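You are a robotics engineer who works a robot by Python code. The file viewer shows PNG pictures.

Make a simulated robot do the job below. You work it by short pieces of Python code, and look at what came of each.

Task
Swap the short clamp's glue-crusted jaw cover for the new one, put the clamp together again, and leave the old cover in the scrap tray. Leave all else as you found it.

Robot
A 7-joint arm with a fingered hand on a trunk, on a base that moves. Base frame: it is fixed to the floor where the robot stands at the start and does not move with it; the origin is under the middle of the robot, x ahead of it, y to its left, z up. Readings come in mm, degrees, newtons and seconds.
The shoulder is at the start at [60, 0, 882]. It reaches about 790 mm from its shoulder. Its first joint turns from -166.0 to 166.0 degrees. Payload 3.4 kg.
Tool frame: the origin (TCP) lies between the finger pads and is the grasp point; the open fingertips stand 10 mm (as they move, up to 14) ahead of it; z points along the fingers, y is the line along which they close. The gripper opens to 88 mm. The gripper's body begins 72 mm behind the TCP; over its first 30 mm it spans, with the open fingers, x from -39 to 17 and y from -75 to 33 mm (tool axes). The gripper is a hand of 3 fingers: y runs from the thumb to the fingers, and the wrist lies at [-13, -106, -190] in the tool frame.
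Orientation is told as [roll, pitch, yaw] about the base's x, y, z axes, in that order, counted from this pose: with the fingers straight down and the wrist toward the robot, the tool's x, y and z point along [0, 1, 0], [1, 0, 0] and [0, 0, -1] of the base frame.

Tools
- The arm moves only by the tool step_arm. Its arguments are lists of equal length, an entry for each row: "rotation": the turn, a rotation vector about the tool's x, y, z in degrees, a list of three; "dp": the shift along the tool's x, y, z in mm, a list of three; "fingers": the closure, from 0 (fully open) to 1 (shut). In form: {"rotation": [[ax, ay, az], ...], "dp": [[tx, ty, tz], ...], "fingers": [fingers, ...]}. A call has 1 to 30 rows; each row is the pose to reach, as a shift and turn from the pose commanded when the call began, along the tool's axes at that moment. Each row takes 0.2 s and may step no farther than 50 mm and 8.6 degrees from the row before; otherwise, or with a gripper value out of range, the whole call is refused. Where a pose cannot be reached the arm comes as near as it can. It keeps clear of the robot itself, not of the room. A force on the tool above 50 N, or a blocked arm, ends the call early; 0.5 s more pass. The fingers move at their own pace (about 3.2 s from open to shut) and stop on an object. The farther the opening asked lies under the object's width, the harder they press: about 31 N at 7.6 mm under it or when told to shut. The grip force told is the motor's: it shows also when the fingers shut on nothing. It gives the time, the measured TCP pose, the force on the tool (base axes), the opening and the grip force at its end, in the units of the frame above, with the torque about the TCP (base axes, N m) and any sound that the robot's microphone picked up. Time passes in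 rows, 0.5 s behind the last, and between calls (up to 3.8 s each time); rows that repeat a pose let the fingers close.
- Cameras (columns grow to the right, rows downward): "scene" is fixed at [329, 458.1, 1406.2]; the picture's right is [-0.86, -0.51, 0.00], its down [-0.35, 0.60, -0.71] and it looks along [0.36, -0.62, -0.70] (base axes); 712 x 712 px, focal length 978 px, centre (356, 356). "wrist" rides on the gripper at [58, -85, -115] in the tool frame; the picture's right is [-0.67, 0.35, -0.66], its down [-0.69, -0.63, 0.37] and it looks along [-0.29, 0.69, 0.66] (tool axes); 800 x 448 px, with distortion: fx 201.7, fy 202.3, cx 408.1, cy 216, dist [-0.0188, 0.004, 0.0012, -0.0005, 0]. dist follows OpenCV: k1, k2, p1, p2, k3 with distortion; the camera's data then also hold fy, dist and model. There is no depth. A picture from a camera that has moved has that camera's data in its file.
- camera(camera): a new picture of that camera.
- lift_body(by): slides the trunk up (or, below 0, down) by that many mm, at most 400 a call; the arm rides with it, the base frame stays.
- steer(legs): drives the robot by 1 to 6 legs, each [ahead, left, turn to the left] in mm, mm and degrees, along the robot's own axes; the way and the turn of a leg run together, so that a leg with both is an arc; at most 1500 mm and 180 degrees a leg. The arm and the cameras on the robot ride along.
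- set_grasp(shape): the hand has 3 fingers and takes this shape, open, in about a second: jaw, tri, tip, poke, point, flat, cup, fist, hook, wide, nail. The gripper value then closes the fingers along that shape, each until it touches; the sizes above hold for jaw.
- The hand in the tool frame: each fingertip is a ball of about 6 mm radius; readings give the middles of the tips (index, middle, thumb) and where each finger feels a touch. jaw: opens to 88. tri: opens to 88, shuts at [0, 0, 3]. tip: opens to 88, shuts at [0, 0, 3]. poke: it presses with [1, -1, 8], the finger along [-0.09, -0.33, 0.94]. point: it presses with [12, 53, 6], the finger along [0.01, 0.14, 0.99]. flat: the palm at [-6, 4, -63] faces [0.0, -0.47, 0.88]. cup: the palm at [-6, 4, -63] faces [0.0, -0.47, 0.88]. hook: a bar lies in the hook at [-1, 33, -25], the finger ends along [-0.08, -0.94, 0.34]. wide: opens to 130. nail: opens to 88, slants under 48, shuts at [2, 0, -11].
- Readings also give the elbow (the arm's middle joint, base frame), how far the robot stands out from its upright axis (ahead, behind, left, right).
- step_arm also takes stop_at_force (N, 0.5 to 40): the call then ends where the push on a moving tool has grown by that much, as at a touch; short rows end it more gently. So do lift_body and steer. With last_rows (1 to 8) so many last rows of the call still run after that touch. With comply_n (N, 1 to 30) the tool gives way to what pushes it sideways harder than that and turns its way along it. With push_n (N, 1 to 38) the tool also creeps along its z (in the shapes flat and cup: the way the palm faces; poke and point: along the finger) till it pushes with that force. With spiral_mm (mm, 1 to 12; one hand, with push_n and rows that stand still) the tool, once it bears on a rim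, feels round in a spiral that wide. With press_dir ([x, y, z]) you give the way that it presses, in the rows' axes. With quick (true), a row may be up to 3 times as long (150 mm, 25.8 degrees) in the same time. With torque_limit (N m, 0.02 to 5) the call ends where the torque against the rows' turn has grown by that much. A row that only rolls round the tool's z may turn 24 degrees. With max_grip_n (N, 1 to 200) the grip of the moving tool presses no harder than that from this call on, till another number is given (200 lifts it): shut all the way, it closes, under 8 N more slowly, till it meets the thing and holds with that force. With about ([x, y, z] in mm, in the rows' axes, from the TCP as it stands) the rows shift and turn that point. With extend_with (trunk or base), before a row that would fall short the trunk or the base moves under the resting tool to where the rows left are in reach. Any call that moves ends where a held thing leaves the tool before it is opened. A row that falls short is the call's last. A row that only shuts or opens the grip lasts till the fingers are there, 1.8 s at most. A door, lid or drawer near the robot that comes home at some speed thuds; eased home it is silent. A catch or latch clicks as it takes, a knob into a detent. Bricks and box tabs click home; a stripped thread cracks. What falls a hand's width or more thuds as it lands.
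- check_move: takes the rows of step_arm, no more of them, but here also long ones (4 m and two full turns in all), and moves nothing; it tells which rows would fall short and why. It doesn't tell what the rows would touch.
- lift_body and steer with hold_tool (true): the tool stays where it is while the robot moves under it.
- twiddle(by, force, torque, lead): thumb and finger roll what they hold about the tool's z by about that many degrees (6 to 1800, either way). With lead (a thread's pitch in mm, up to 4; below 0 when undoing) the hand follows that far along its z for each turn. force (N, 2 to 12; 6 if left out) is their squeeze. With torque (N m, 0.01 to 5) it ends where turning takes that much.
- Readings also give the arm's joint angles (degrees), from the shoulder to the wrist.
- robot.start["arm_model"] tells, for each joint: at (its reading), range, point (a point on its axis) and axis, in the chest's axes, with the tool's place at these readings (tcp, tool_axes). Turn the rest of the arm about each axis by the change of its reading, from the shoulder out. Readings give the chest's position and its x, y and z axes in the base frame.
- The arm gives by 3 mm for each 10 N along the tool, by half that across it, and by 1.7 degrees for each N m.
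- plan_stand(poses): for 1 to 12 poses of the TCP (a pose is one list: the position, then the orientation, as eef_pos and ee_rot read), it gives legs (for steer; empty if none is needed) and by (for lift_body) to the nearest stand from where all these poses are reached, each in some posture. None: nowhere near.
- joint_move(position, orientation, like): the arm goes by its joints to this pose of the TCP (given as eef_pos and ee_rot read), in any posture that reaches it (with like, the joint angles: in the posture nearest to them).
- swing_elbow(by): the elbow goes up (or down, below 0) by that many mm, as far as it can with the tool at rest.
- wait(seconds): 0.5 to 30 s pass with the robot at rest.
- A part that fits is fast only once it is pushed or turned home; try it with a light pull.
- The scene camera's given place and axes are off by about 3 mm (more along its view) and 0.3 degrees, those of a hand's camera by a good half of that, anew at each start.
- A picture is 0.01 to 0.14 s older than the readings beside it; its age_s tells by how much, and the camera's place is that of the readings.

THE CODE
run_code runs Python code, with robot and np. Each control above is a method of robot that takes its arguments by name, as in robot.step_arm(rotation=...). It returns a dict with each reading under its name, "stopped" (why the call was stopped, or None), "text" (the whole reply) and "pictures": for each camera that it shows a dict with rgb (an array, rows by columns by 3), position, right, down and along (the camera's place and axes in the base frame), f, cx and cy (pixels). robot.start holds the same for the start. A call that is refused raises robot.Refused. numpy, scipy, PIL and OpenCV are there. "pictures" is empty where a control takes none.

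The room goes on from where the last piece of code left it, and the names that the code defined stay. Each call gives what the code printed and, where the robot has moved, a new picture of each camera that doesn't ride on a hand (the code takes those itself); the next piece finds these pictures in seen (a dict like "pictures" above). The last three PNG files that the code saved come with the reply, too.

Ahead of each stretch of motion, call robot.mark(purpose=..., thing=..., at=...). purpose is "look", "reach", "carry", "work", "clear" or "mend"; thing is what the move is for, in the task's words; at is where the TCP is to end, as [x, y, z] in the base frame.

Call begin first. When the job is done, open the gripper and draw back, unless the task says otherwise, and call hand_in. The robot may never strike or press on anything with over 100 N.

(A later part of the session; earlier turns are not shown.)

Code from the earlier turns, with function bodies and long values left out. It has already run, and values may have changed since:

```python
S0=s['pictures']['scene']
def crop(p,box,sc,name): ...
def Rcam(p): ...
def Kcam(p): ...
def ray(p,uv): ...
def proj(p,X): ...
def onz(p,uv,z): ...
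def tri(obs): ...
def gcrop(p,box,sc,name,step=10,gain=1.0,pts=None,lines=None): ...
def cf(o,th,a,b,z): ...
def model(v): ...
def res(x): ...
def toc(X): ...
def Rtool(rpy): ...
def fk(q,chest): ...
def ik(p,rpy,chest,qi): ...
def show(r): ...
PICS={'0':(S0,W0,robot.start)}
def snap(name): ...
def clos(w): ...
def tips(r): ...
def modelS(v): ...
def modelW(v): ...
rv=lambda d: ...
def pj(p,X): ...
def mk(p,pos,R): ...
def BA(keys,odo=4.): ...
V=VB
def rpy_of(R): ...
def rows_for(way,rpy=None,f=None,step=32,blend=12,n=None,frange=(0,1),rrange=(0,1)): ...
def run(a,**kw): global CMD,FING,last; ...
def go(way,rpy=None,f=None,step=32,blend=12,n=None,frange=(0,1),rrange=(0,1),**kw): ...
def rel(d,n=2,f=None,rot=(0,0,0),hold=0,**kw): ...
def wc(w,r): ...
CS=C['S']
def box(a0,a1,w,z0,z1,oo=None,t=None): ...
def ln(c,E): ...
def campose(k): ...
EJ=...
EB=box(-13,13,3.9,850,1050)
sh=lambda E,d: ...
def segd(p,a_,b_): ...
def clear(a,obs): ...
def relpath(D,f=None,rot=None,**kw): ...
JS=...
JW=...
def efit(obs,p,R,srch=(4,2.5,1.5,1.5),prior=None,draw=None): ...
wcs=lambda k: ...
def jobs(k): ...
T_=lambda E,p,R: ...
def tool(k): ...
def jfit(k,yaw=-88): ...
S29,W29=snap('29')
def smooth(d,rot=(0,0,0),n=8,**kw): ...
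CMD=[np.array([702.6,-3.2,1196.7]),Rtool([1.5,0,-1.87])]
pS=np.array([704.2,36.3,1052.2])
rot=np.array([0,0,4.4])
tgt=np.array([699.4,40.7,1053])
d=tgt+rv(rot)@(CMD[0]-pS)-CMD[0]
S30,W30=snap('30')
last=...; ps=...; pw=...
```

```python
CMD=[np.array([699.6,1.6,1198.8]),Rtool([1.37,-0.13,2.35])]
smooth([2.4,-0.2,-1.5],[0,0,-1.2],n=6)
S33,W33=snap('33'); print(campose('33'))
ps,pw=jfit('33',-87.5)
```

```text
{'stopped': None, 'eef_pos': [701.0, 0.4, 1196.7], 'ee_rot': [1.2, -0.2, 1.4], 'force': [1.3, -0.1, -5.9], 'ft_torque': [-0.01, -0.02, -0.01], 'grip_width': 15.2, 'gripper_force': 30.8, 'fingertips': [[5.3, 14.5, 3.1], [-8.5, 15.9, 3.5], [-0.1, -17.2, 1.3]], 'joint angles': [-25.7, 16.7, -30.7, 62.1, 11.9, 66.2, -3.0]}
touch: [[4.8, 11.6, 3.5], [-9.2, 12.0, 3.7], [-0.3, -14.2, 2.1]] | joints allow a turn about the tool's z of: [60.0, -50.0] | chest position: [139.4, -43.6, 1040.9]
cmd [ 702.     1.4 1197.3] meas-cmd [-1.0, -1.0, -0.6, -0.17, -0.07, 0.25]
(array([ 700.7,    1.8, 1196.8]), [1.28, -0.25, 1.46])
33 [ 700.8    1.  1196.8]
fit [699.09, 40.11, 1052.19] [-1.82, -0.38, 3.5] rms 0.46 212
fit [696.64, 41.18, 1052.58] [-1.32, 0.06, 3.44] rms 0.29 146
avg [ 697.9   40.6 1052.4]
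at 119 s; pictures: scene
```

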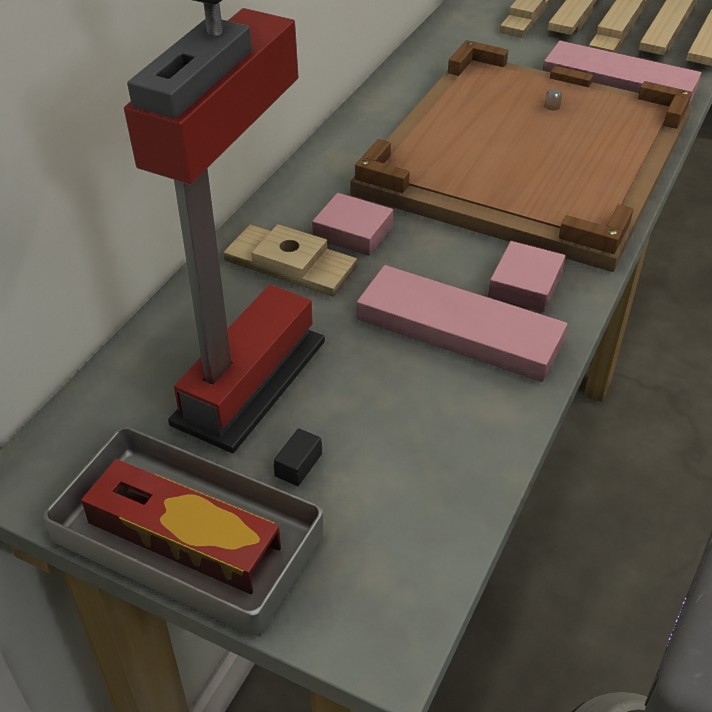

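```python
zs=(0,0.4,1.2,2.4,4,6,8,11,14)
relpath([[0.6 if i==0 else 1.1,0,-z] for i,z in enumerate(zs)],rot=[[0,0,-0.15 if i==0 else -0.3] for i in range(len(zs))],stop_at_force=3)
S34,W34=snap('34'); print(campose('34'))
ps,pw=jfit('34',-87.5)
```

```text
{'stopped': None, 'eef_pos': [701.9, 0.8, 1184.2], 'ee_rot': [1.6, 0.1, 0.8], 'force': [-0.8, 0.0, -7.2], 'ft_torque': [-0.01, -0.02, -0.02], 'grip_width': 15.2, 'gripper_force': 30.6, 'fingertips': [[5.3, 14.5, 3.1], [-8.5, 15.9, 3.5], [-0.1, -17.2, 1.3]], 'joint angles': [-26.1, 16.0, -30.6, 65.5, 11.5, 63.7, -2.7]}
touch: [[4.4, 12.7, 3.3], [-8.9, 11.8, 2.7], [0.6, -13.5, 1.8]] | joints allow a turn about the tool's z of: [60.0, -60.0] | chest position: [139.4, -43.6, 1040.9]
cmd [ 703.1    1.4 1183.3] meas-cmd [-1.2, -0.6, 0.9, 0.23, 0.23, -0.05]
(array([ 702.3,    1. , 1184. ]), [1.56, -0.01, 0.96])
34 [ 702.     0.9 1184. ]
fit [699.97, 40.01, 1039.52] [-1.73, -0.35, 2.52] rms 0.47 210
fit [698.04, 41.37, 1039.85] [-1.34, 0.23, 2.61] rms 0.35 141
avg [ 699.    40.7 1039.7]
at 121 s; pictures: scene
```

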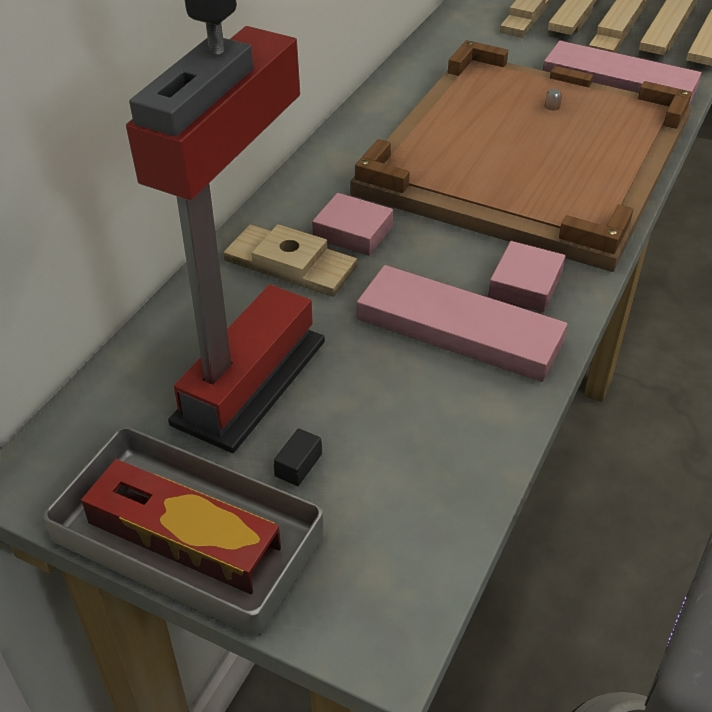

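```python
CMD=[np.array([702.1,0.9,1183.8]),Rtool([1.5,0,0.9])]
zs=np.r_[np.arange(6,49,7),np.arange(57,184,9),187,190,192,194,196,198]
relpath([[-0.6*min(1,z/55),-3.7*min(1,z/55),-z] for z in zs],stop_at_force=9)
S35,W35=snap('35'); print(campose('35'))
gcrop(W35,(240,150,460,350),5,'a.png',gain=1.8,lines=ln(wcs('35'),EJ))
gcrop(S35,(150,230,340,460),5,'b.png',gain=1.6,lines=ln(CS,EJ))
```

```text
{'stopped': "stopped in row 28: the force on the tool changed by as much as was asked; the commanded pose now lies on the row's line, as far along as the tool got", 'eef_pos': [703.0, -3.2, 993.1], 'ee_rot': [1.6, 0.1, 0.9], 'force': [-1.4, -1.2, -3.8], 'ft_torque': [0.01, -0.01, 0.04], 'grip_width': 15.2, 'gripper_force': 30.9, 'fingertips': [[6.2, 14.2, 3.7], [-10.1, 14.6, 2.8], [-0.1, -17.9, 2.2]], 'joint angles': [-28.1, 17.4, -29.5, 99.5, 18.1, 29.1, -10.7]}
touch: [[5.9, 10.8, 3.9], [-9.9, 11.9, 3.0], [-0.3, -15.0, 1.9]] | joints allow a turn about the tool's z of: [110.0, -110.0] | chest position: [139.0, -43.7, 1040.4] | stopped in row 28: the force on the tool changed by as much as was asked; the commanded pose now lies on the row's line, as far along as the tool got
cmd [701.5  -2.8 985.8] meas-cmd [1.5, -0.4, 7.3, 0.1, 0.1, 0.0]
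z resynced
(array([702.1,  -3.8, 993.6]), [1.73, 0.09, 0.95])
at 130 s; pictures: scene, a.png, b.png
```

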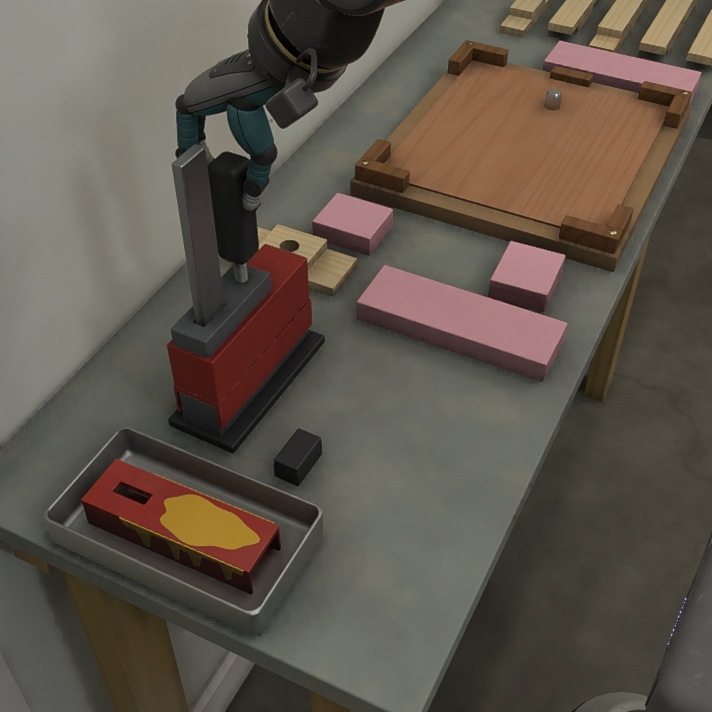

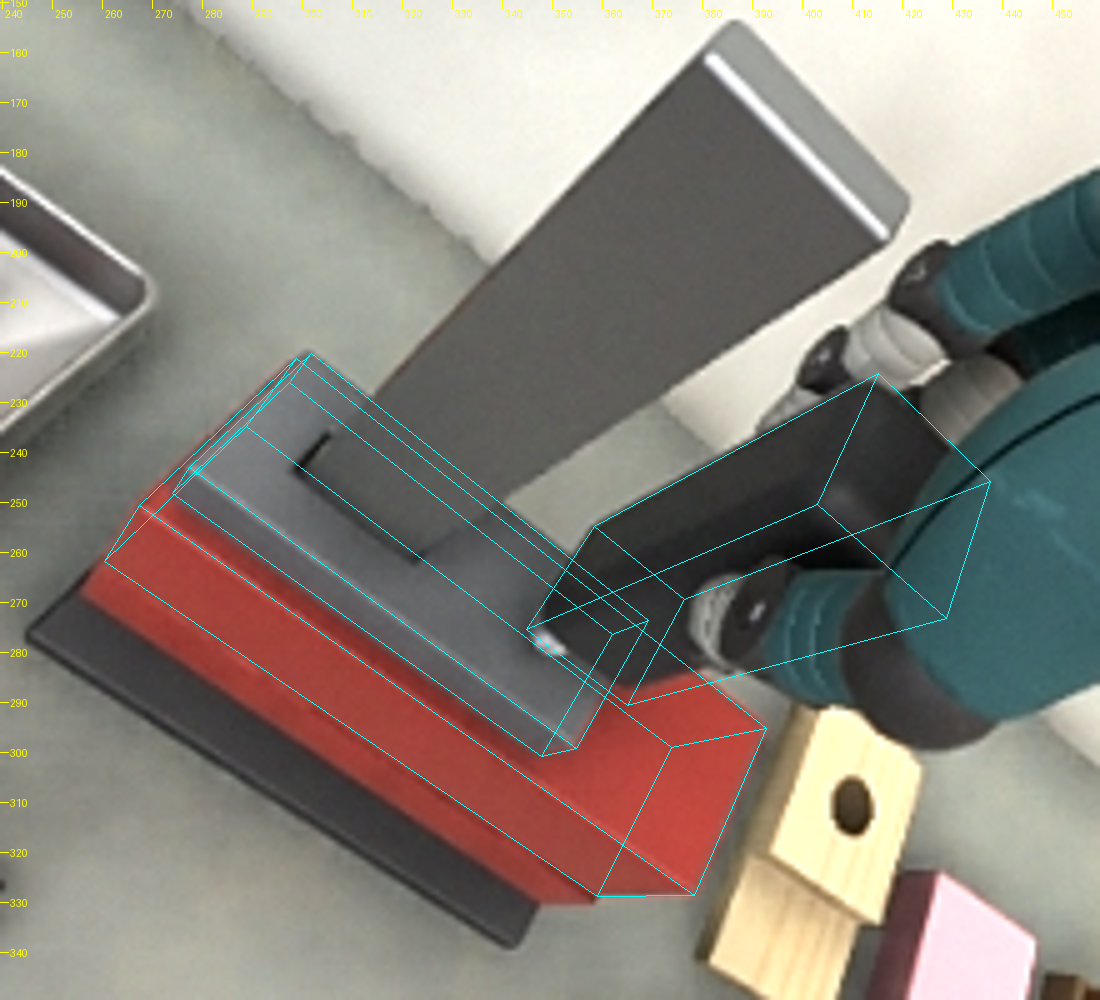

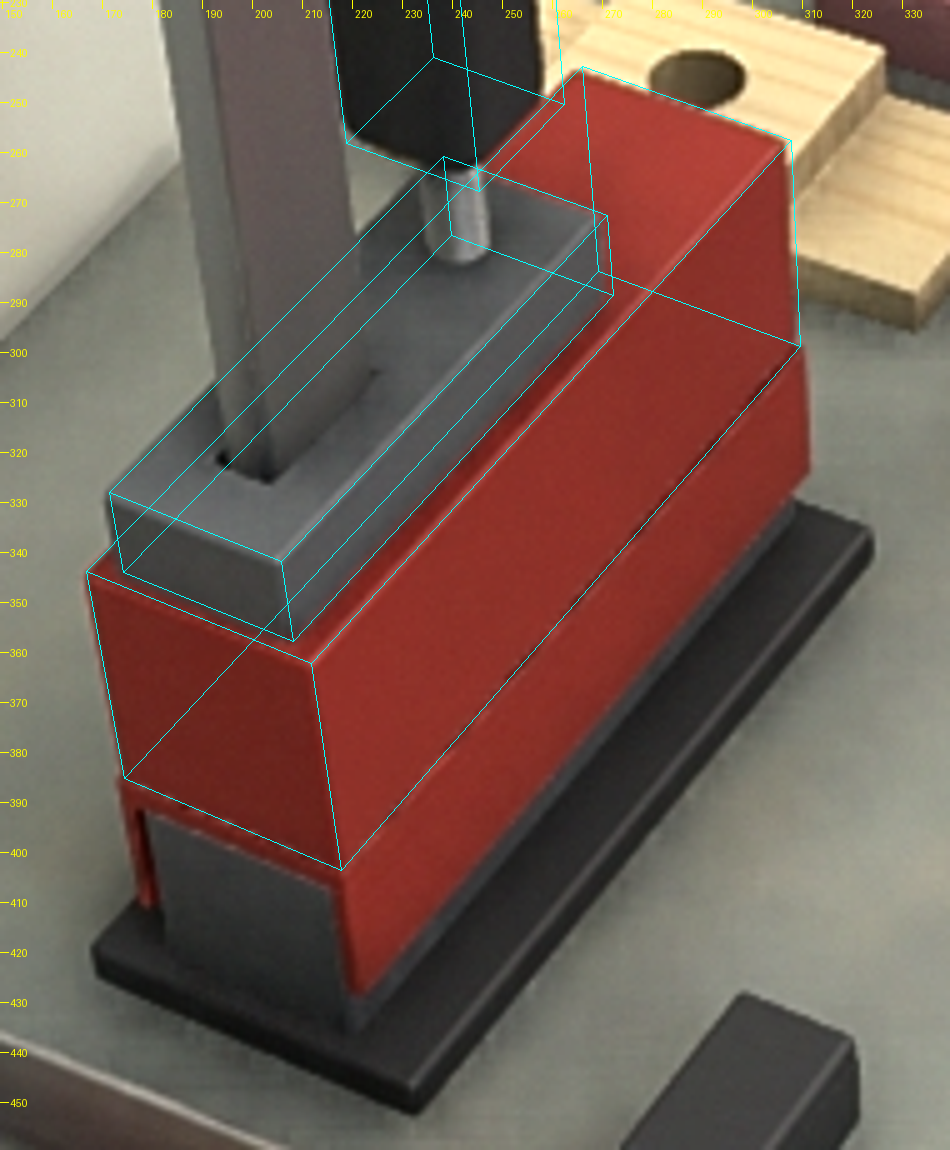

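```python
CMD=[np.array([702.3,-3.3,993.3]),Rtool([1.62,0.08,0.92])]
robot.mark(purpose='clear',thing="the short clamp's sliding jaw",at=[702.3,-3.3,993])
rel([0,0,0],n=1,f=clos(44))
a=rows_for([[702.3,-4,1052],[615,-2,1052],[616.5,53.5,890],[617.3,53.5,838]],[0,0,1.7],step=42,blend=12,rrange=(0.1,0.7))
ck=robot.check_move(**a)['text']; print(ck)
if ck.startswith('every'):
    robot.mark(purpose='reach',thing="the short clamp's end cap",at=[617.5,53.5,813])
    run(a)
S36,W36=snap('36'); print(campose('36'))
kl,kw,kh=V['kl'],V['kw'],V['kzt']-V['kzb']
KS=[((-kl,-kw,0),(kl,-kw,0)),((-kl,-kw,0),(-kl,kw,0)),((-kl,kw,0),(-kl,kw,kh-3)),((-kl,kw-.4,kh-.4),(kl,kw-.4,kh-.4)),((kl-.4,kw,kh-.4),(kl-.4,-kw,kh-.4)),((kl,-kw,0),(kl,-kw,kh-3))]
efit([(CS,S0,KS)],[699.2,40.8,1036.7],rv([0,0,-88.2]),prior=lambda p,R:[(p[2]-1036.7)*10,R[2,0]*500,R[2,1]*500])
pK,RK=efit([(CS,S34,KS)],[615.5,54,800.7],rv([0,0,-88.2]),prior=lambda p,R:[(p[2]-800.7)*10,R[2,0]*500,R[2,1]*500])
EK=box(-kl,kl,kw,0,kh,(0,0),0)
gcrop(W36,(300,200,440,320),7,'a.png',gain=1.8,lines=ln(wcs('36'),T_(EK,pK,RK)))
```

```text
{'stopped': None, 'eef_pos': [702.7, -2.2, 992.7], 'ee_rot': [1.6, 0.1, 0.8], 'force': [-0.6, -0.2, 0.5], 'ft_torque': [-0.01, 0.0, 0.02], 'grip_width': 44.1, 'gripper_force': 0.0, 'fingertips': [[5.1, 27.9, 4.2], [-8.7, 28.4, 3.1], [0.3, -29.0, 2.4]], 'joint angles': [-28.2, 17.4, -29.5, 99.6, 18.0, 28.9, -10.5]}
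mean force: [-0.18, -0.29, -0.47] | joints allow a turn about the tool's z of: [110.0, -110.0] | chest position: [138.9, -43.6, 1040.6]
cmd [702.3  -3.3 993.3] meas-cmd [0.4, 1.1, -0.6, -0.02, 0.02, -0.12]
every row is in reach
fingertips at the last pose, as now bent (base frame): [[647.0, 60.0, 832.0], [647.0, 46.0, 833.0], [590.0, 53.0, 834.0]]
{'stopped': None, 'eef_pos': [616.7, 54.3, 834.2], 'ee_rot': [-0.2, -0.4, 1.9], 'force': [0.1, -0.9, -0.2], 'ft_torque': [0.0, 0.0, -0.01], 'grip_width': 44.2, 'gripper_force': 0.1, 'fingertips': [[5.1, 27.9, 4.2], [-8.7, 28.4, 3.1], [0.3, -29.0, 2.4]], 'joint angles': [-41.9, 24.8, -28.9, 126.4, -14.2, -4.8, 31.8]}
joints allow a turn about the tool's z of: [190.0, -10.0] | chest position: [139.0, -43.9, 1041.4]
cmd [617.3  53.5 838. ] meas-cmd [-0.6, 0.8, -3.8, -0.2, -0.4, 0.2]
(array([616.3,  53.8, 833.9]), [-0.2, -0.41, 2.01])
fit [699.22, 40.78, 1036.71] [-0.02, -0.0, 1.43] rms 0.33 72
fit [615.2, 56.46, 800.7] [-0.0, 0.01, 1.6] rms 0.30 62
at 135 s; pictures: scene, a.png
```

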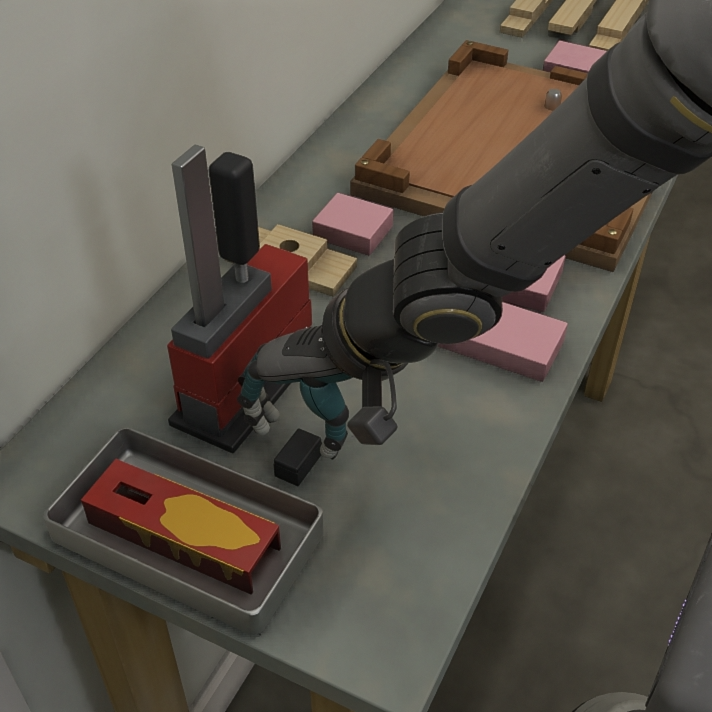

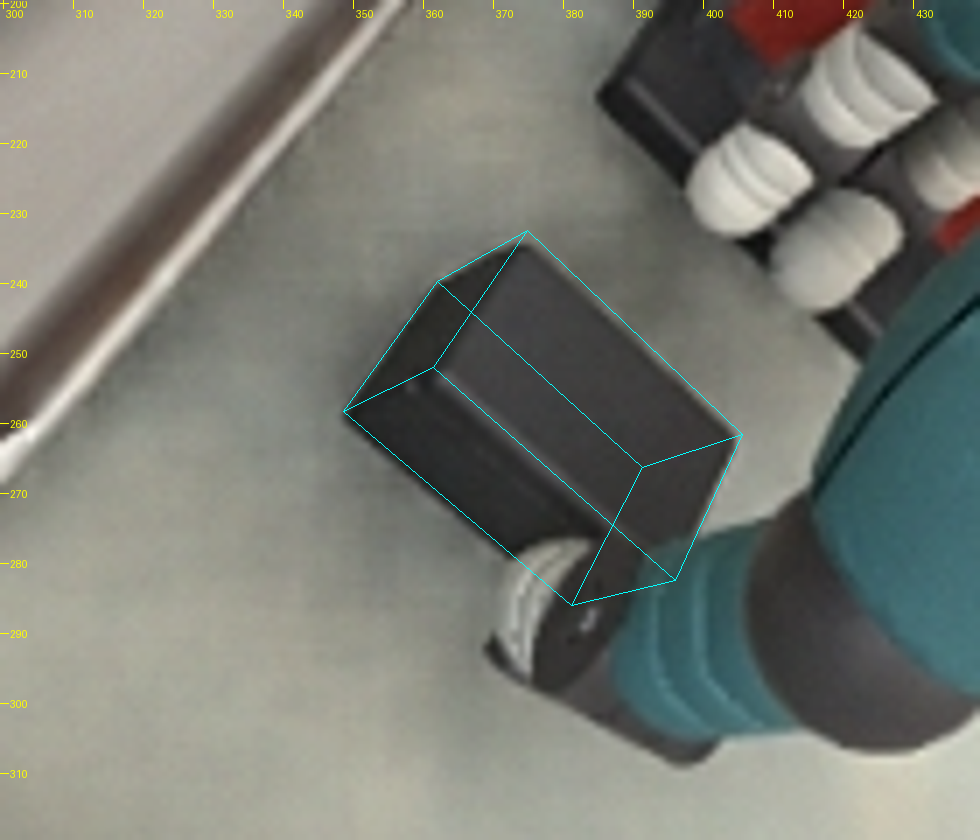

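```python
CMD=[np.array([616.5,54.0,834.2]),Rtool([-0.2,-0.35,1.92])]
go([[616.5,55.6,813.3]],[0,0,1.7],n=4,stop_at_force=4)
rel([0,0,0],n=1,f=1.0,hold=2,max_grip_n=31)
S37,W37=snap('37'); print(campose('37'))
gcrop(W37,(320,190,460,310),7,'a.png',gain=1.8,lines=ln(wcs('4'),T_(EK,np.array([699.2,40.8,1036.7]),rv([0,0,-88.2]))))
```

```text
{'stopped': None, 'eef_pos': [617.2, 56.8, 815.0], 'ee_rot': [0.2, -0.3, 1.4], 'force': [-0.1, 0.8, -1.1], 'ft_torque': [-0.01, 0.01, 0.0], 'grip_width': 44.2, 'gripper_force': 0.1, 'fingertips': [[5.1, 27.9, 4.2], [-8.7, 28.4, 3.1], [0.3, -29.0, 2.4]], 'joint angles': [-41.2, 28.8, -27.9, 125.7, -12.9, -7.7, 32.7]}
joints allow a turn about the tool's z of: [190.0, -20.0] | chest position: [139.0, -43.9, 1041.4]
cmd [616.5  55.6 813.3] meas-cmd [0.7, 1.2, 1.7, 0.2, -0.3, -0.3]
{'stopped': None, 'eef_pos': [618.6, 55.9, 814.9], 'ee_rot': [0.2, -0.3, 1.4], 'force': [-1.1, -0.4, 0.8], 'ft_torque': [0.02, 0.04, 0.03], 'grip_width': 10.8, 'gripper_force': 30.9, 'fingertips': [[5.2, 10.8, 3.4], [-9.5, 12.6, 2.6], [0.0, -17.1, 2.5]], 'joint angles': [-40.9, 28.9, -27.7, 125.5, -13.0, -7.6, 32.7]}
mean force: [0.1, -0.03, 0.47] | touch: [[5.3, 8.4, 4.3], [-9.4, 8.3, 3.0], [-0.9, -14.4, 1.8]] | joints allow a turn about the tool's z of: [180.0, -20.0] | chest position: [138.9, -43.9, 1041.4]
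cmd [616.5  55.6 813.3] meas-cmd [2.1, 0.3, 1.6, 0.2, -0.3, -0.3]
(array([617.6,  56.4, 814.7]), [0.28, -0.21, 1.45])
at 139 s; pictures: scene, a.png
```

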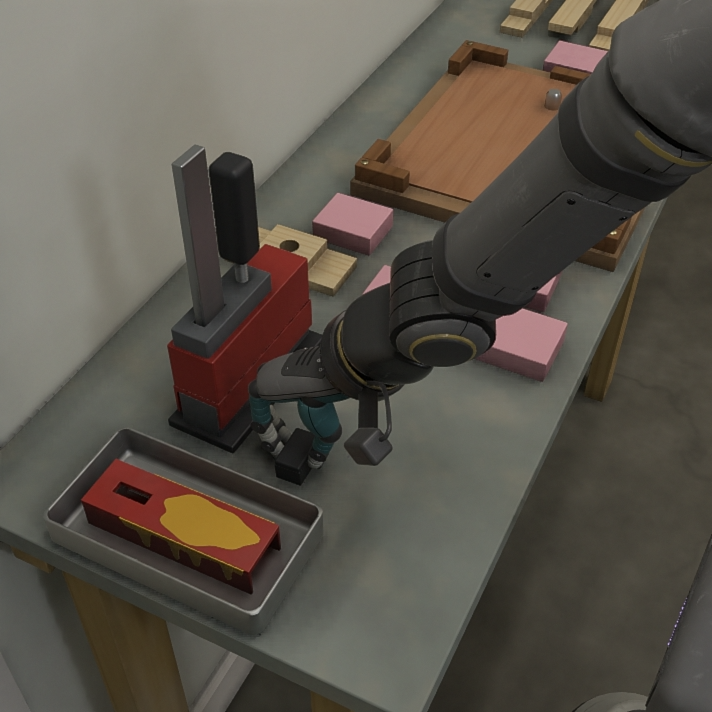

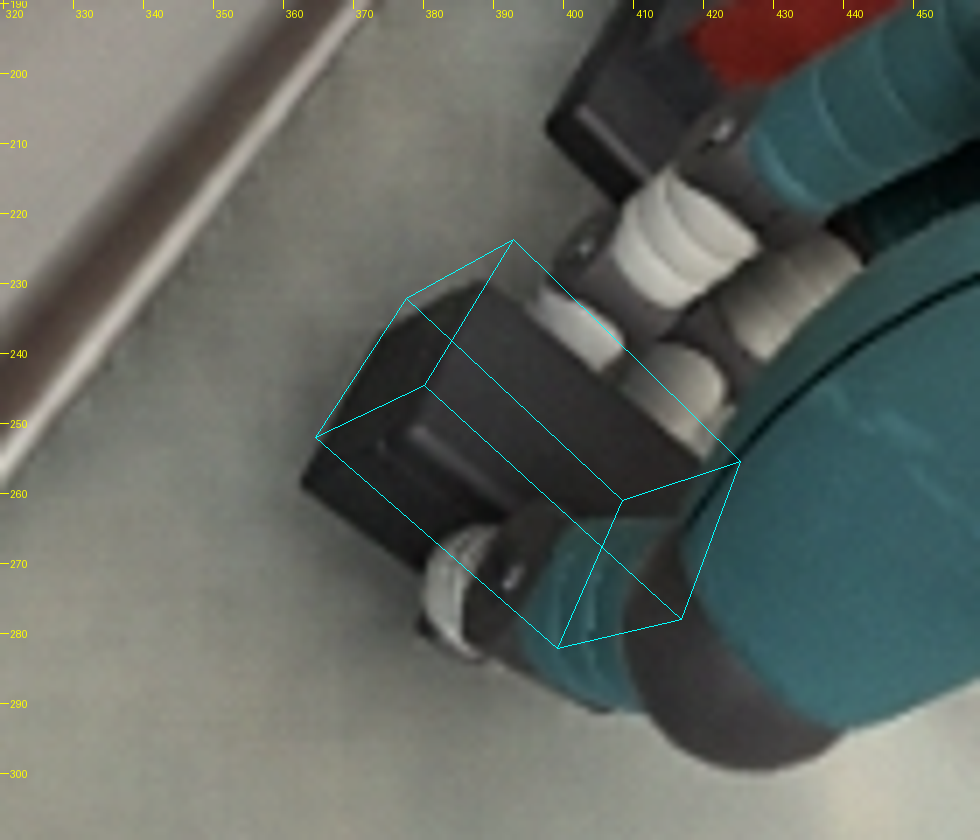

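```python
KW=[((-kl,-kw,0),(-3,-kw,0)),((-kl,-kw,0),(-kl,kw,0)),((-kl,kw,0),(-kl,kw,kh-3)),((-kl,kw-.4,kh-.4),(10,kw-.4,kh-.4))]
KH=[((-kl,-kw,0),(0,-kw,0)),((-kl,-kw,0),(-kl,kw,0)),((-kl,kw,0),(-kl,kw,kh-3)),((-kl,kw-.4,kh-.4),(kl,kw-.4,kh-.4)),((kl-.4,kw,kh-.4),(kl-.4,0,kh-.4))]
def kfit(k,dz,yaw=0,off=(-2.5,0)):
    pt,Rt=tool(k)
    p,R=efit([(CS,PICS[k][0],KH),(wcs(k),PICS[k][1],KW)],pt+[off[0],off[1],-dz],rv([0,0,-90+rpy_of(Rt)[2]+yaw]),srch=(4,3,2,2),prior=lambda p,R:[R[2,0]*40,R[2,1]*40,(p[2]-pt[2]+dz)*.5])
    print(k,'tool',pt,rpy_of(Rt),'cap in tool',(p-pt)@Rt); return p,R
kfit('4',11.2,0,(-.7,1.2)); kfit('5',11.2,0,(-1.5,1.2))
pK,RK=kfit('37',14,3)
gcrop(W37,(320,190,460,310),7,'c.png',gain=1.8,lines=ln(wcs('37'),T_(EK,pK,RK)))
```

```text
fit [698.61, 41.42, 1037.34] [-0.53, 0.04, 1.98] rms 0.21 85
4 tool [ 699.9   39.5 1047.6] [0.  0.  1.6] cap in tool [ 2.  -1.2 10.3]
fit [697.83, 42.17, 1068.44] [-0.48, 0.16, 2.81] rms 0.58 83
5 tool [ 700.6   39.9 1077.7] [-0.1  0.1  1.7] cap in tool [ 2.3 -2.7  9.3]
fit [614.35, 56.41, 801.92] [-0.47, 2.7, 5.66] rms 0.30 77
37 tool [618.1  56.1 814.9] [ 0.2 -0.3  1.4] cap in tool [ 0.4 -3.8 12.9]
at 139 s; pictures: c.png
```

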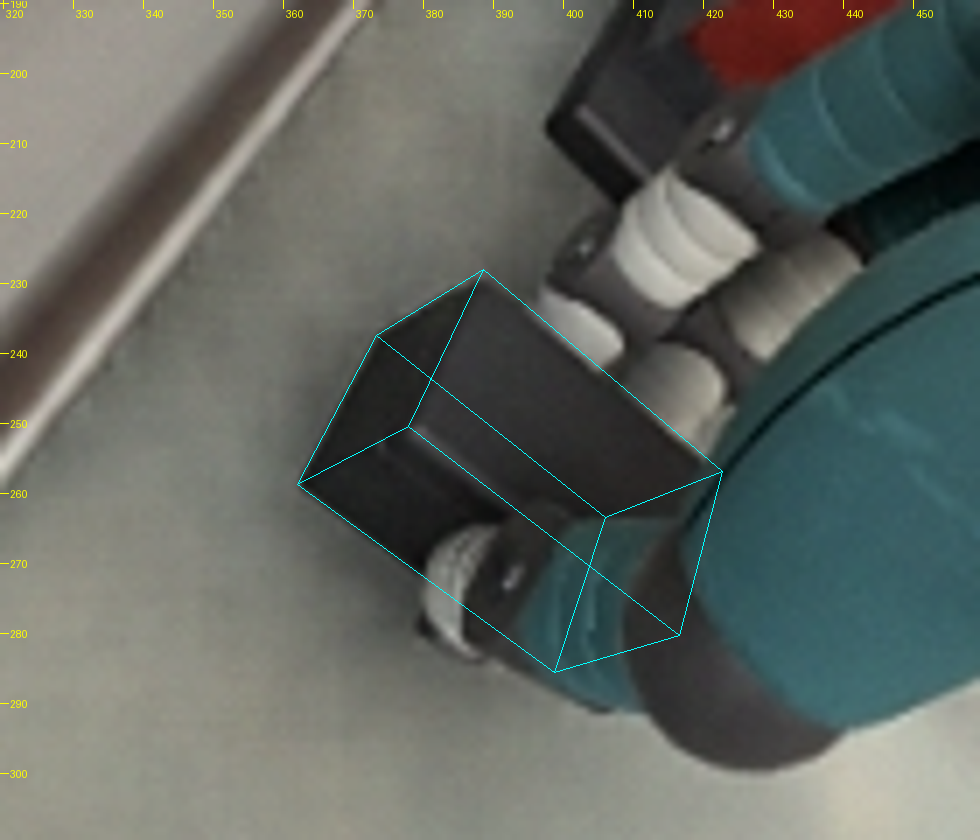

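```python
CMD=[np.array([617.9,56.3,814.9]),Rtool([0.22,-0.27,1.42])]
Rk=rv([-0.4,0.5,0])@rv([0,0,-88.0]); D=Rk@RK.T
tp=np.array([698.6,41.4,1058])+D@(CMD[0]-pK); tr=rpy_of(D@CMD[1]); print(tp,tr)
a=rows_for([[616,56,900],[618,50,1095],[tp[0],tp[1],1095],tp],tr,step=40,blend=13,rrange=(0.2,0.8))
ck=robot.check_move(**a)['text']; print(ck)
robot.mark(purpose='carry',thing="the short clamp's end cap",at=[tp[0],tp[1],1050])
if ck.startswith('every'): run(a)
S38,W38=snap('38')
pK,RK=kfit('38',13,3.5,(-3.5,0.5))
gcrop(W38,(320,190,460,310),7,'a.png',gain=1.8,lines=ln(wcs('38'),T_(EK,pK,RK)+EB))
gcrop(S38,(130,80,250,200),8,'b.png',gain=1.6,lines=ln(CS,T_(EK,pK,RK)+EB))
```

```text
[ 701.6   41.  1071.1] [ 0.5 -2.4 -2.3]
every row is in reach
fingertips at the last pose, as now bent (base frame): [[715.0, 46.0, 1067.0], [716.0, 32.0, 1068.0], [687.0, 41.0, 1068.0]]
{'stopped': None, 'eef_pos': [704.6, 41.7, 1071.3], 'ee_rot': [0.3, -2.2, -2.1], 'force': [0.1, 0.0, -0.2], 'ft_torque': [-0.01, -0.01, 0.03], 'grip_width': 10.2, 'gripper_force': 30.7, 'fingertips': [[5.2, 10.6, 4.3], [-7.6, 12.0, 3.1], [0.7, -17.0, 1.7]], 'joint angles': [-38.2, 14.2, -32.4, 89.9, 0.9, 39.4, 11.1]}
touch: [[5.0, 8.2, 3.4], [-7.6, 8.0, 3.0], [1.2, -13.0, 2.3]] | joints allow a turn about the tool's z of: [90.0, -100.0] | chest position: [139.0, -44.0, 1041.4]
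cmd [ 701.6   41.  1071.1] meas-cmd [2.96, 0.67, 0.2, -0.17, 0.25, 0.15]
fit [702.91, 43.29, 1057.26] [-2.29, -0.06, -1.12] rms 0.59 84
38 tool [ 705.2   41.8 1070.8] [ 0.3 -2.2 -2.1] cap in tool [ 1.3 -2.9 13.4]
at 142 s; pictures: scene, a.png, b.png
```

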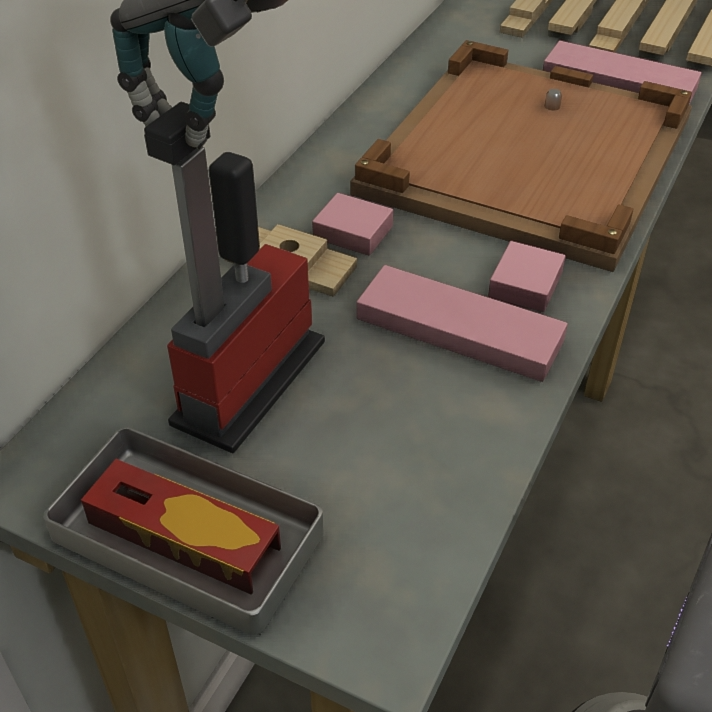

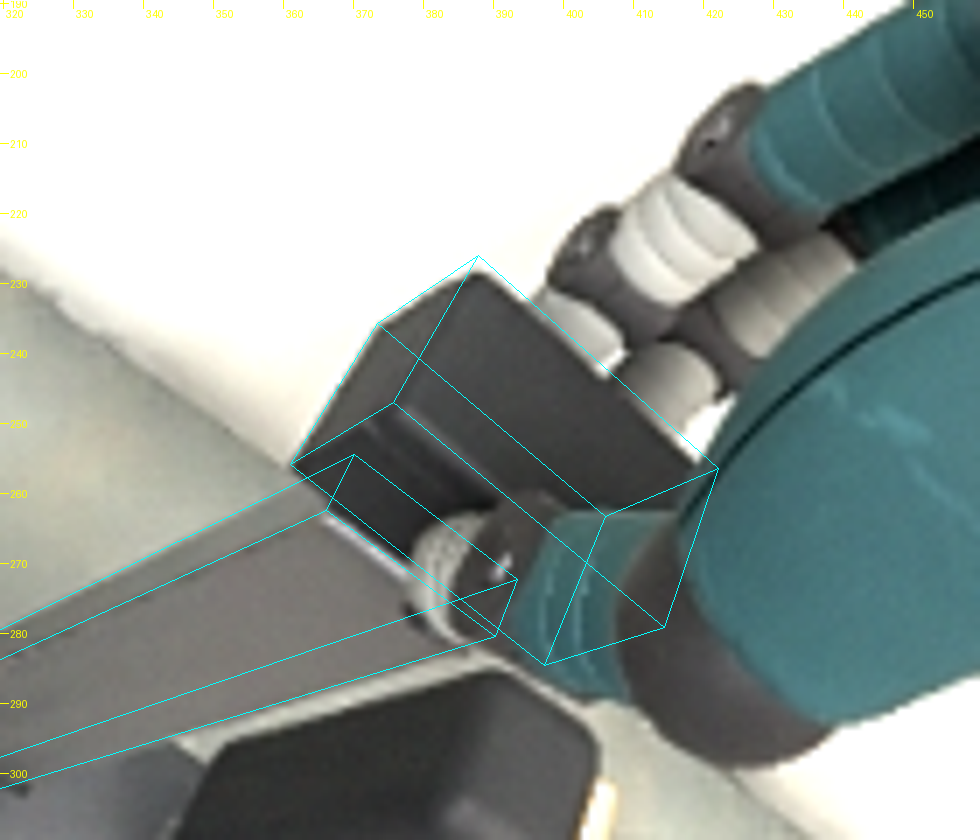

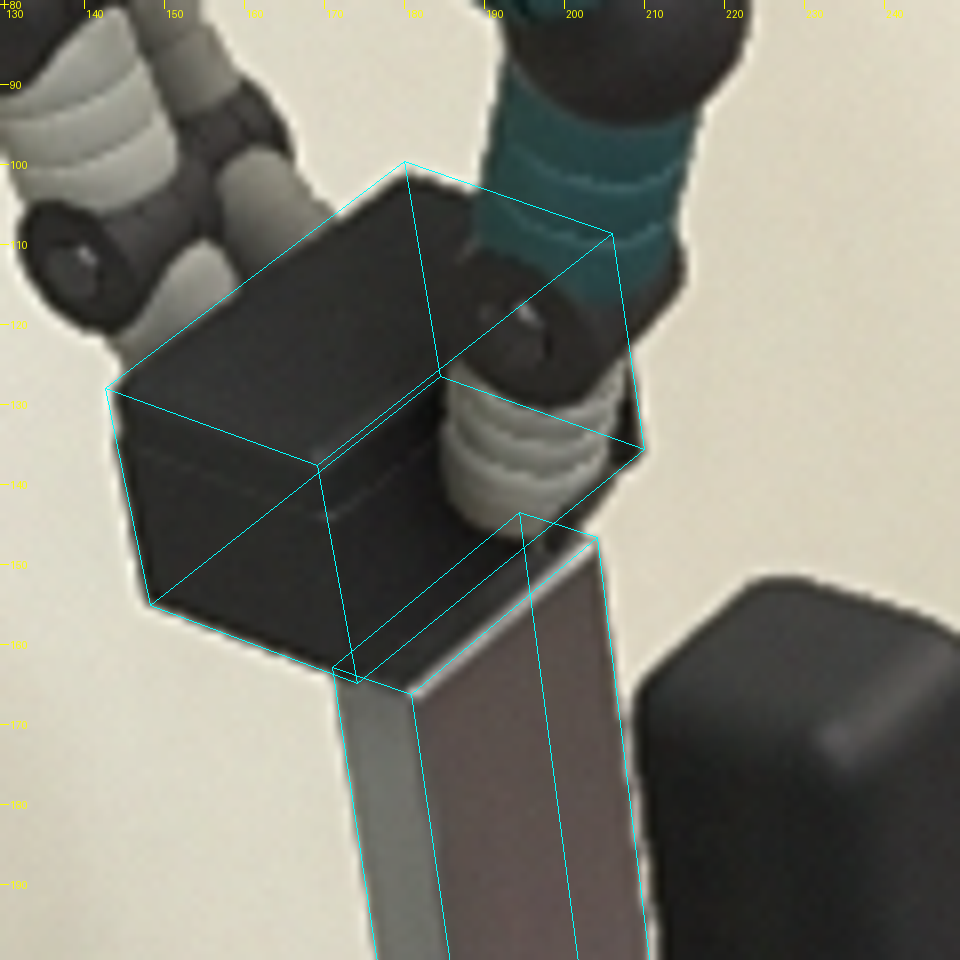

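```python
CMD=[np.array([705.0,41.8,1070.9]),Rtool([0.32,-2.2,-2.1])]
smooth([-4.1,-2.2,-3.5],[1.2,0,2.4],n=7)
S39,W39=snap('39')
pK,RK=kfit('39',13.2,1.5,(-2.5,1.3))
gcrop(W39,(300,200,440,320),7,'a.png',gain=1.8,lines=ln(wcs('39'),T_(EK,pK,RK)+EB))
gcrop(S39,(130,80,250,200),8,'b.png',gain=1.6,lines=ln(CS,T_(EK,np.array([699.2,40.8,pK[2]-.5]),rv([0,0,-88.2]))))
```

```text
{'stopped': None, 'eef_pos': [700.9, 38.3, 1067.4], 'ee_rot': [1.4, -2.1, 0.0], 'force': [0.5, 0.1, 0.9], 'ft_torque': [0.03, -0.02, 0.0], 'grip_width': 10.2, 'gripper_force': 31.6, 'fingertips': [[5.2, 10.6, 4.3], [-7.6, 12.0, 3.1], [0.7, -17.0, 1.7]], 'joint angles': [-36.2, 12.7, -31.1, 92.0, 4.0, 38.1, 6.4]}
touch: [[4.3, 7.8, 4.0], [-8.6, 8.1, 2.2], [0.8, -13.7, 1.7]] | joints allow a turn about the tool's z of: [100.0, -100.0] | chest position: [139.0, -44.0, 1041.4]
cmd [ 700.9   39.6 1067.4] meas-cmd [0.0, -1.3, 0.0, -0.12, 0.08, -0.25]
fit [698.34, 40.74, 1054.19] [-1.27, -0.18, 0.76] rms 0.44 88
39 tool [ 701.1   39.  1067.1] [ 1.5 -2.1 -0. ] cap in tool [ 1.4 -3.2 12.8]
at 144 s; pictures: scene, a.png, b.png
```

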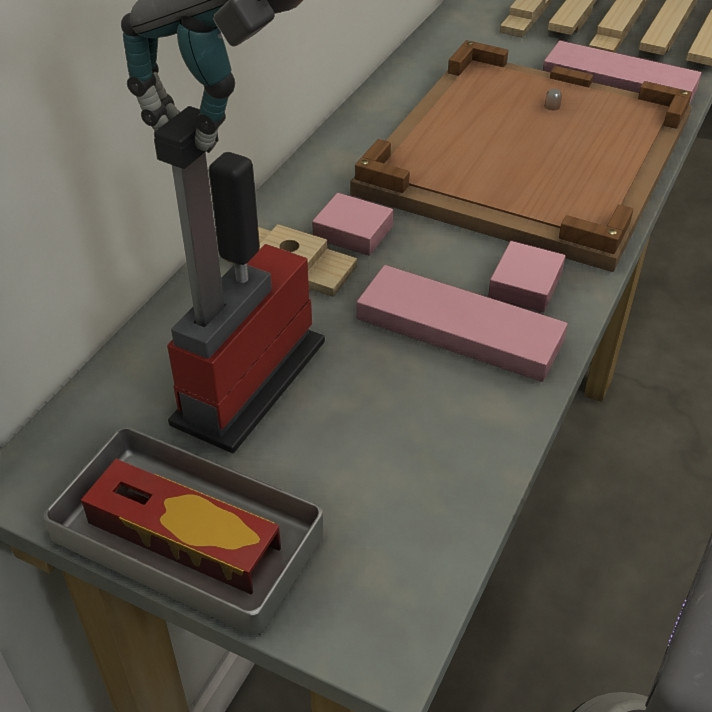

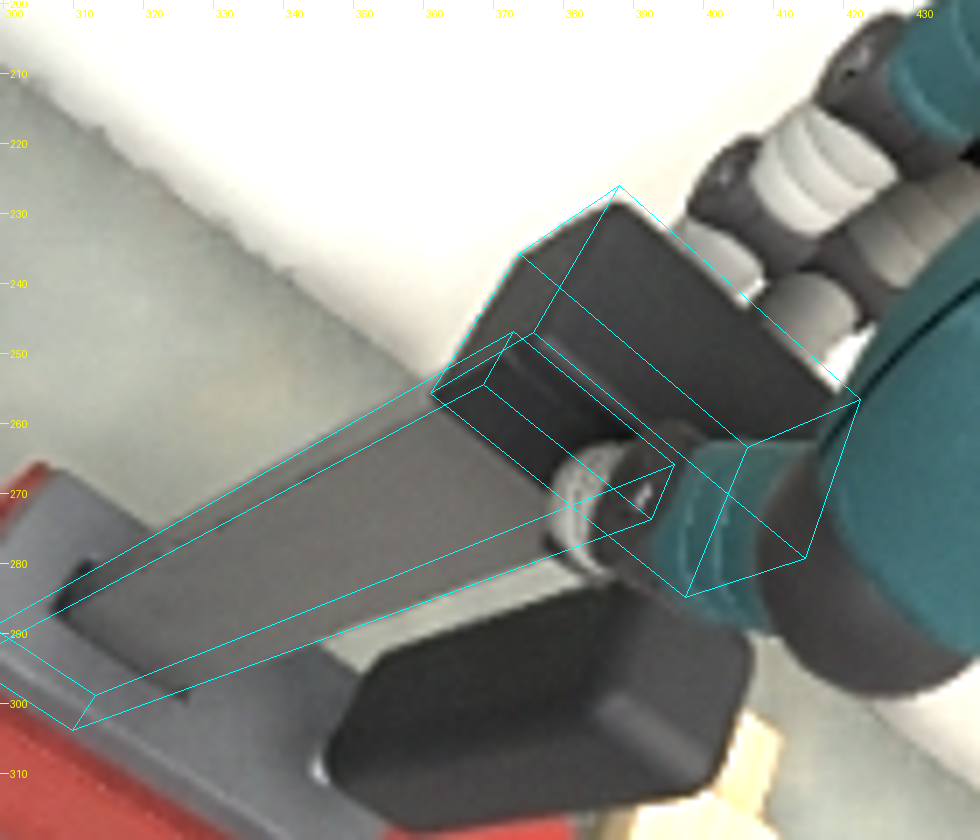

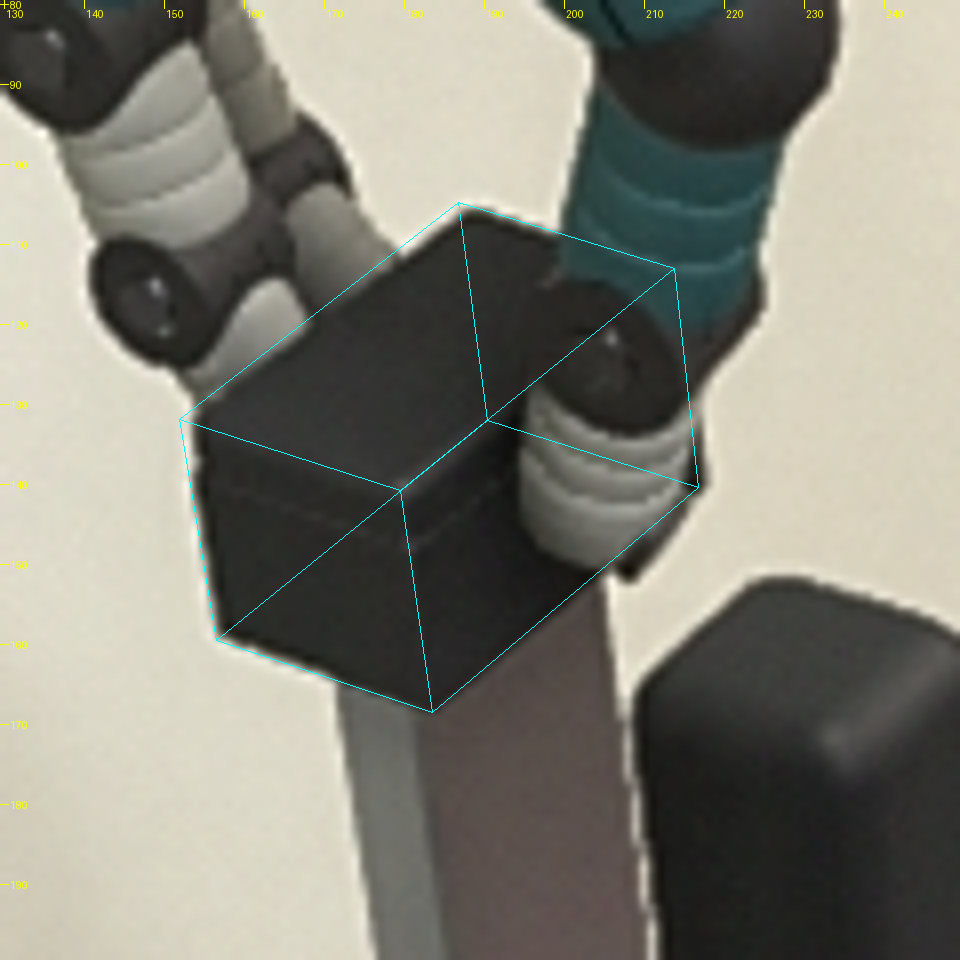

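```python
CMD=[np.array([701.0,39.1,1067.2]),Rtool([1.47,-2.13,0.05])]
robot.mark(purpose='work',thing="the short clamp's end cap",at=[701.2,39.6,1050])
zs=(1,2.5,4,6,8,11)
relpath([[0.2,0.5,-z] for z in zs],rot=[[0.2,0,0.5]]*len(zs),stop_at_force=4)
if not last['stopped'] and abs(last['force'][2])<3: rel([0,0,-15],n=9,stop_at_force=15)
S40,W40=snap('40')
pK,RK=kfit('40',12.8,1.5,(-2.5,1.3))
gcrop(W40,(300,200,440,320),7,'a.png',gain=1.8,lines=ln(wcs('40'),T_(EK,np.array([699.2,40.8,1036.7]),rv([0,0,-88.2]))))
gcrop(S40,(130,90,250,210),8,'b.png',gain=1.6,lines=ln(CS,T_(EK,np.array([699.2,40.8,1036.7]),rv([0,0,-88.2]))))
```

```text
{'stopped': None, 'eef_pos': [699.7, 38.3, 1055.2], 'ee_rot': [1.7, -2.2, 0.5], 'force': [3.0, 1.1, 1.8], 'ft_torque': [0.01, -0.01, 0.02], 'grip_width': 10.1, 'gripper_force': 30.7, 'fingertips': [[5.2, 10.6, 4.3], [-7.6, 12.0, 3.1], [1.1, -15.7, 2.2]], 'joint angles': [-35.6, 12.7, -30.5, 94.2, 5.1, 35.8, 5.1]}
touch: [[5.6, 7.5, 3.5], [-7.8, 9.1, 3.1], [1.4, -13.6, 2.1]] | joints allow a turn about the tool's z of: [100.0, -100.0] | chest position: [139.3, -43.8, 1041.4]
cmd [ 701.2   39.6 1056.2] meas-cmd [-1.5, -1.3, -1.0, 0.03, -0.07, -0.04]
{'stopped': None, 'eef_pos': [700.8, 39.1, 1050.4], 'ee_rot': [1.8, -2.6, 0.4], 'force': [1.0, 1.3, 16.3], 'ft_torque': [0.01, 0.06, -0.03], 'grip_width': 10.2, 'gripper_force': 30.9, 'fingertips': [[5.2, 10.6, 4.3], [-7.6, 12.0, 3.1], [0.2, -15.9, 2.2]], 'joint angles': [-35.4, 13.1, -30.2, 95.0, 5.5, 34.1, 5.0]}
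touch: [[4.7, 8.4, 4.0], [-8.6, 8.8, 2.5], [0.3, -13.1, 1.6]] | joints allow a turn about the tool's z of: [100.0, -100.0] | chest position: [138.6, -42.9, 1041.3] | heard: snap
cmd [ 701.2   39.6 1041.2] meas-cmd [-0.4, -0.5, 9.2, 0.13, -0.47, -0.14]
fit [699.27, 40.46, 1036.58] [-1.01, 0.04, 2.06] rms 0.35 86
40 tool [ 701.1   39.1 1049.6] [ 1.8 -2.6  0.5] cap in tool [ 1.  -2.4 12.9]
at 148 s; pictures: scene, a.png, b.png
```

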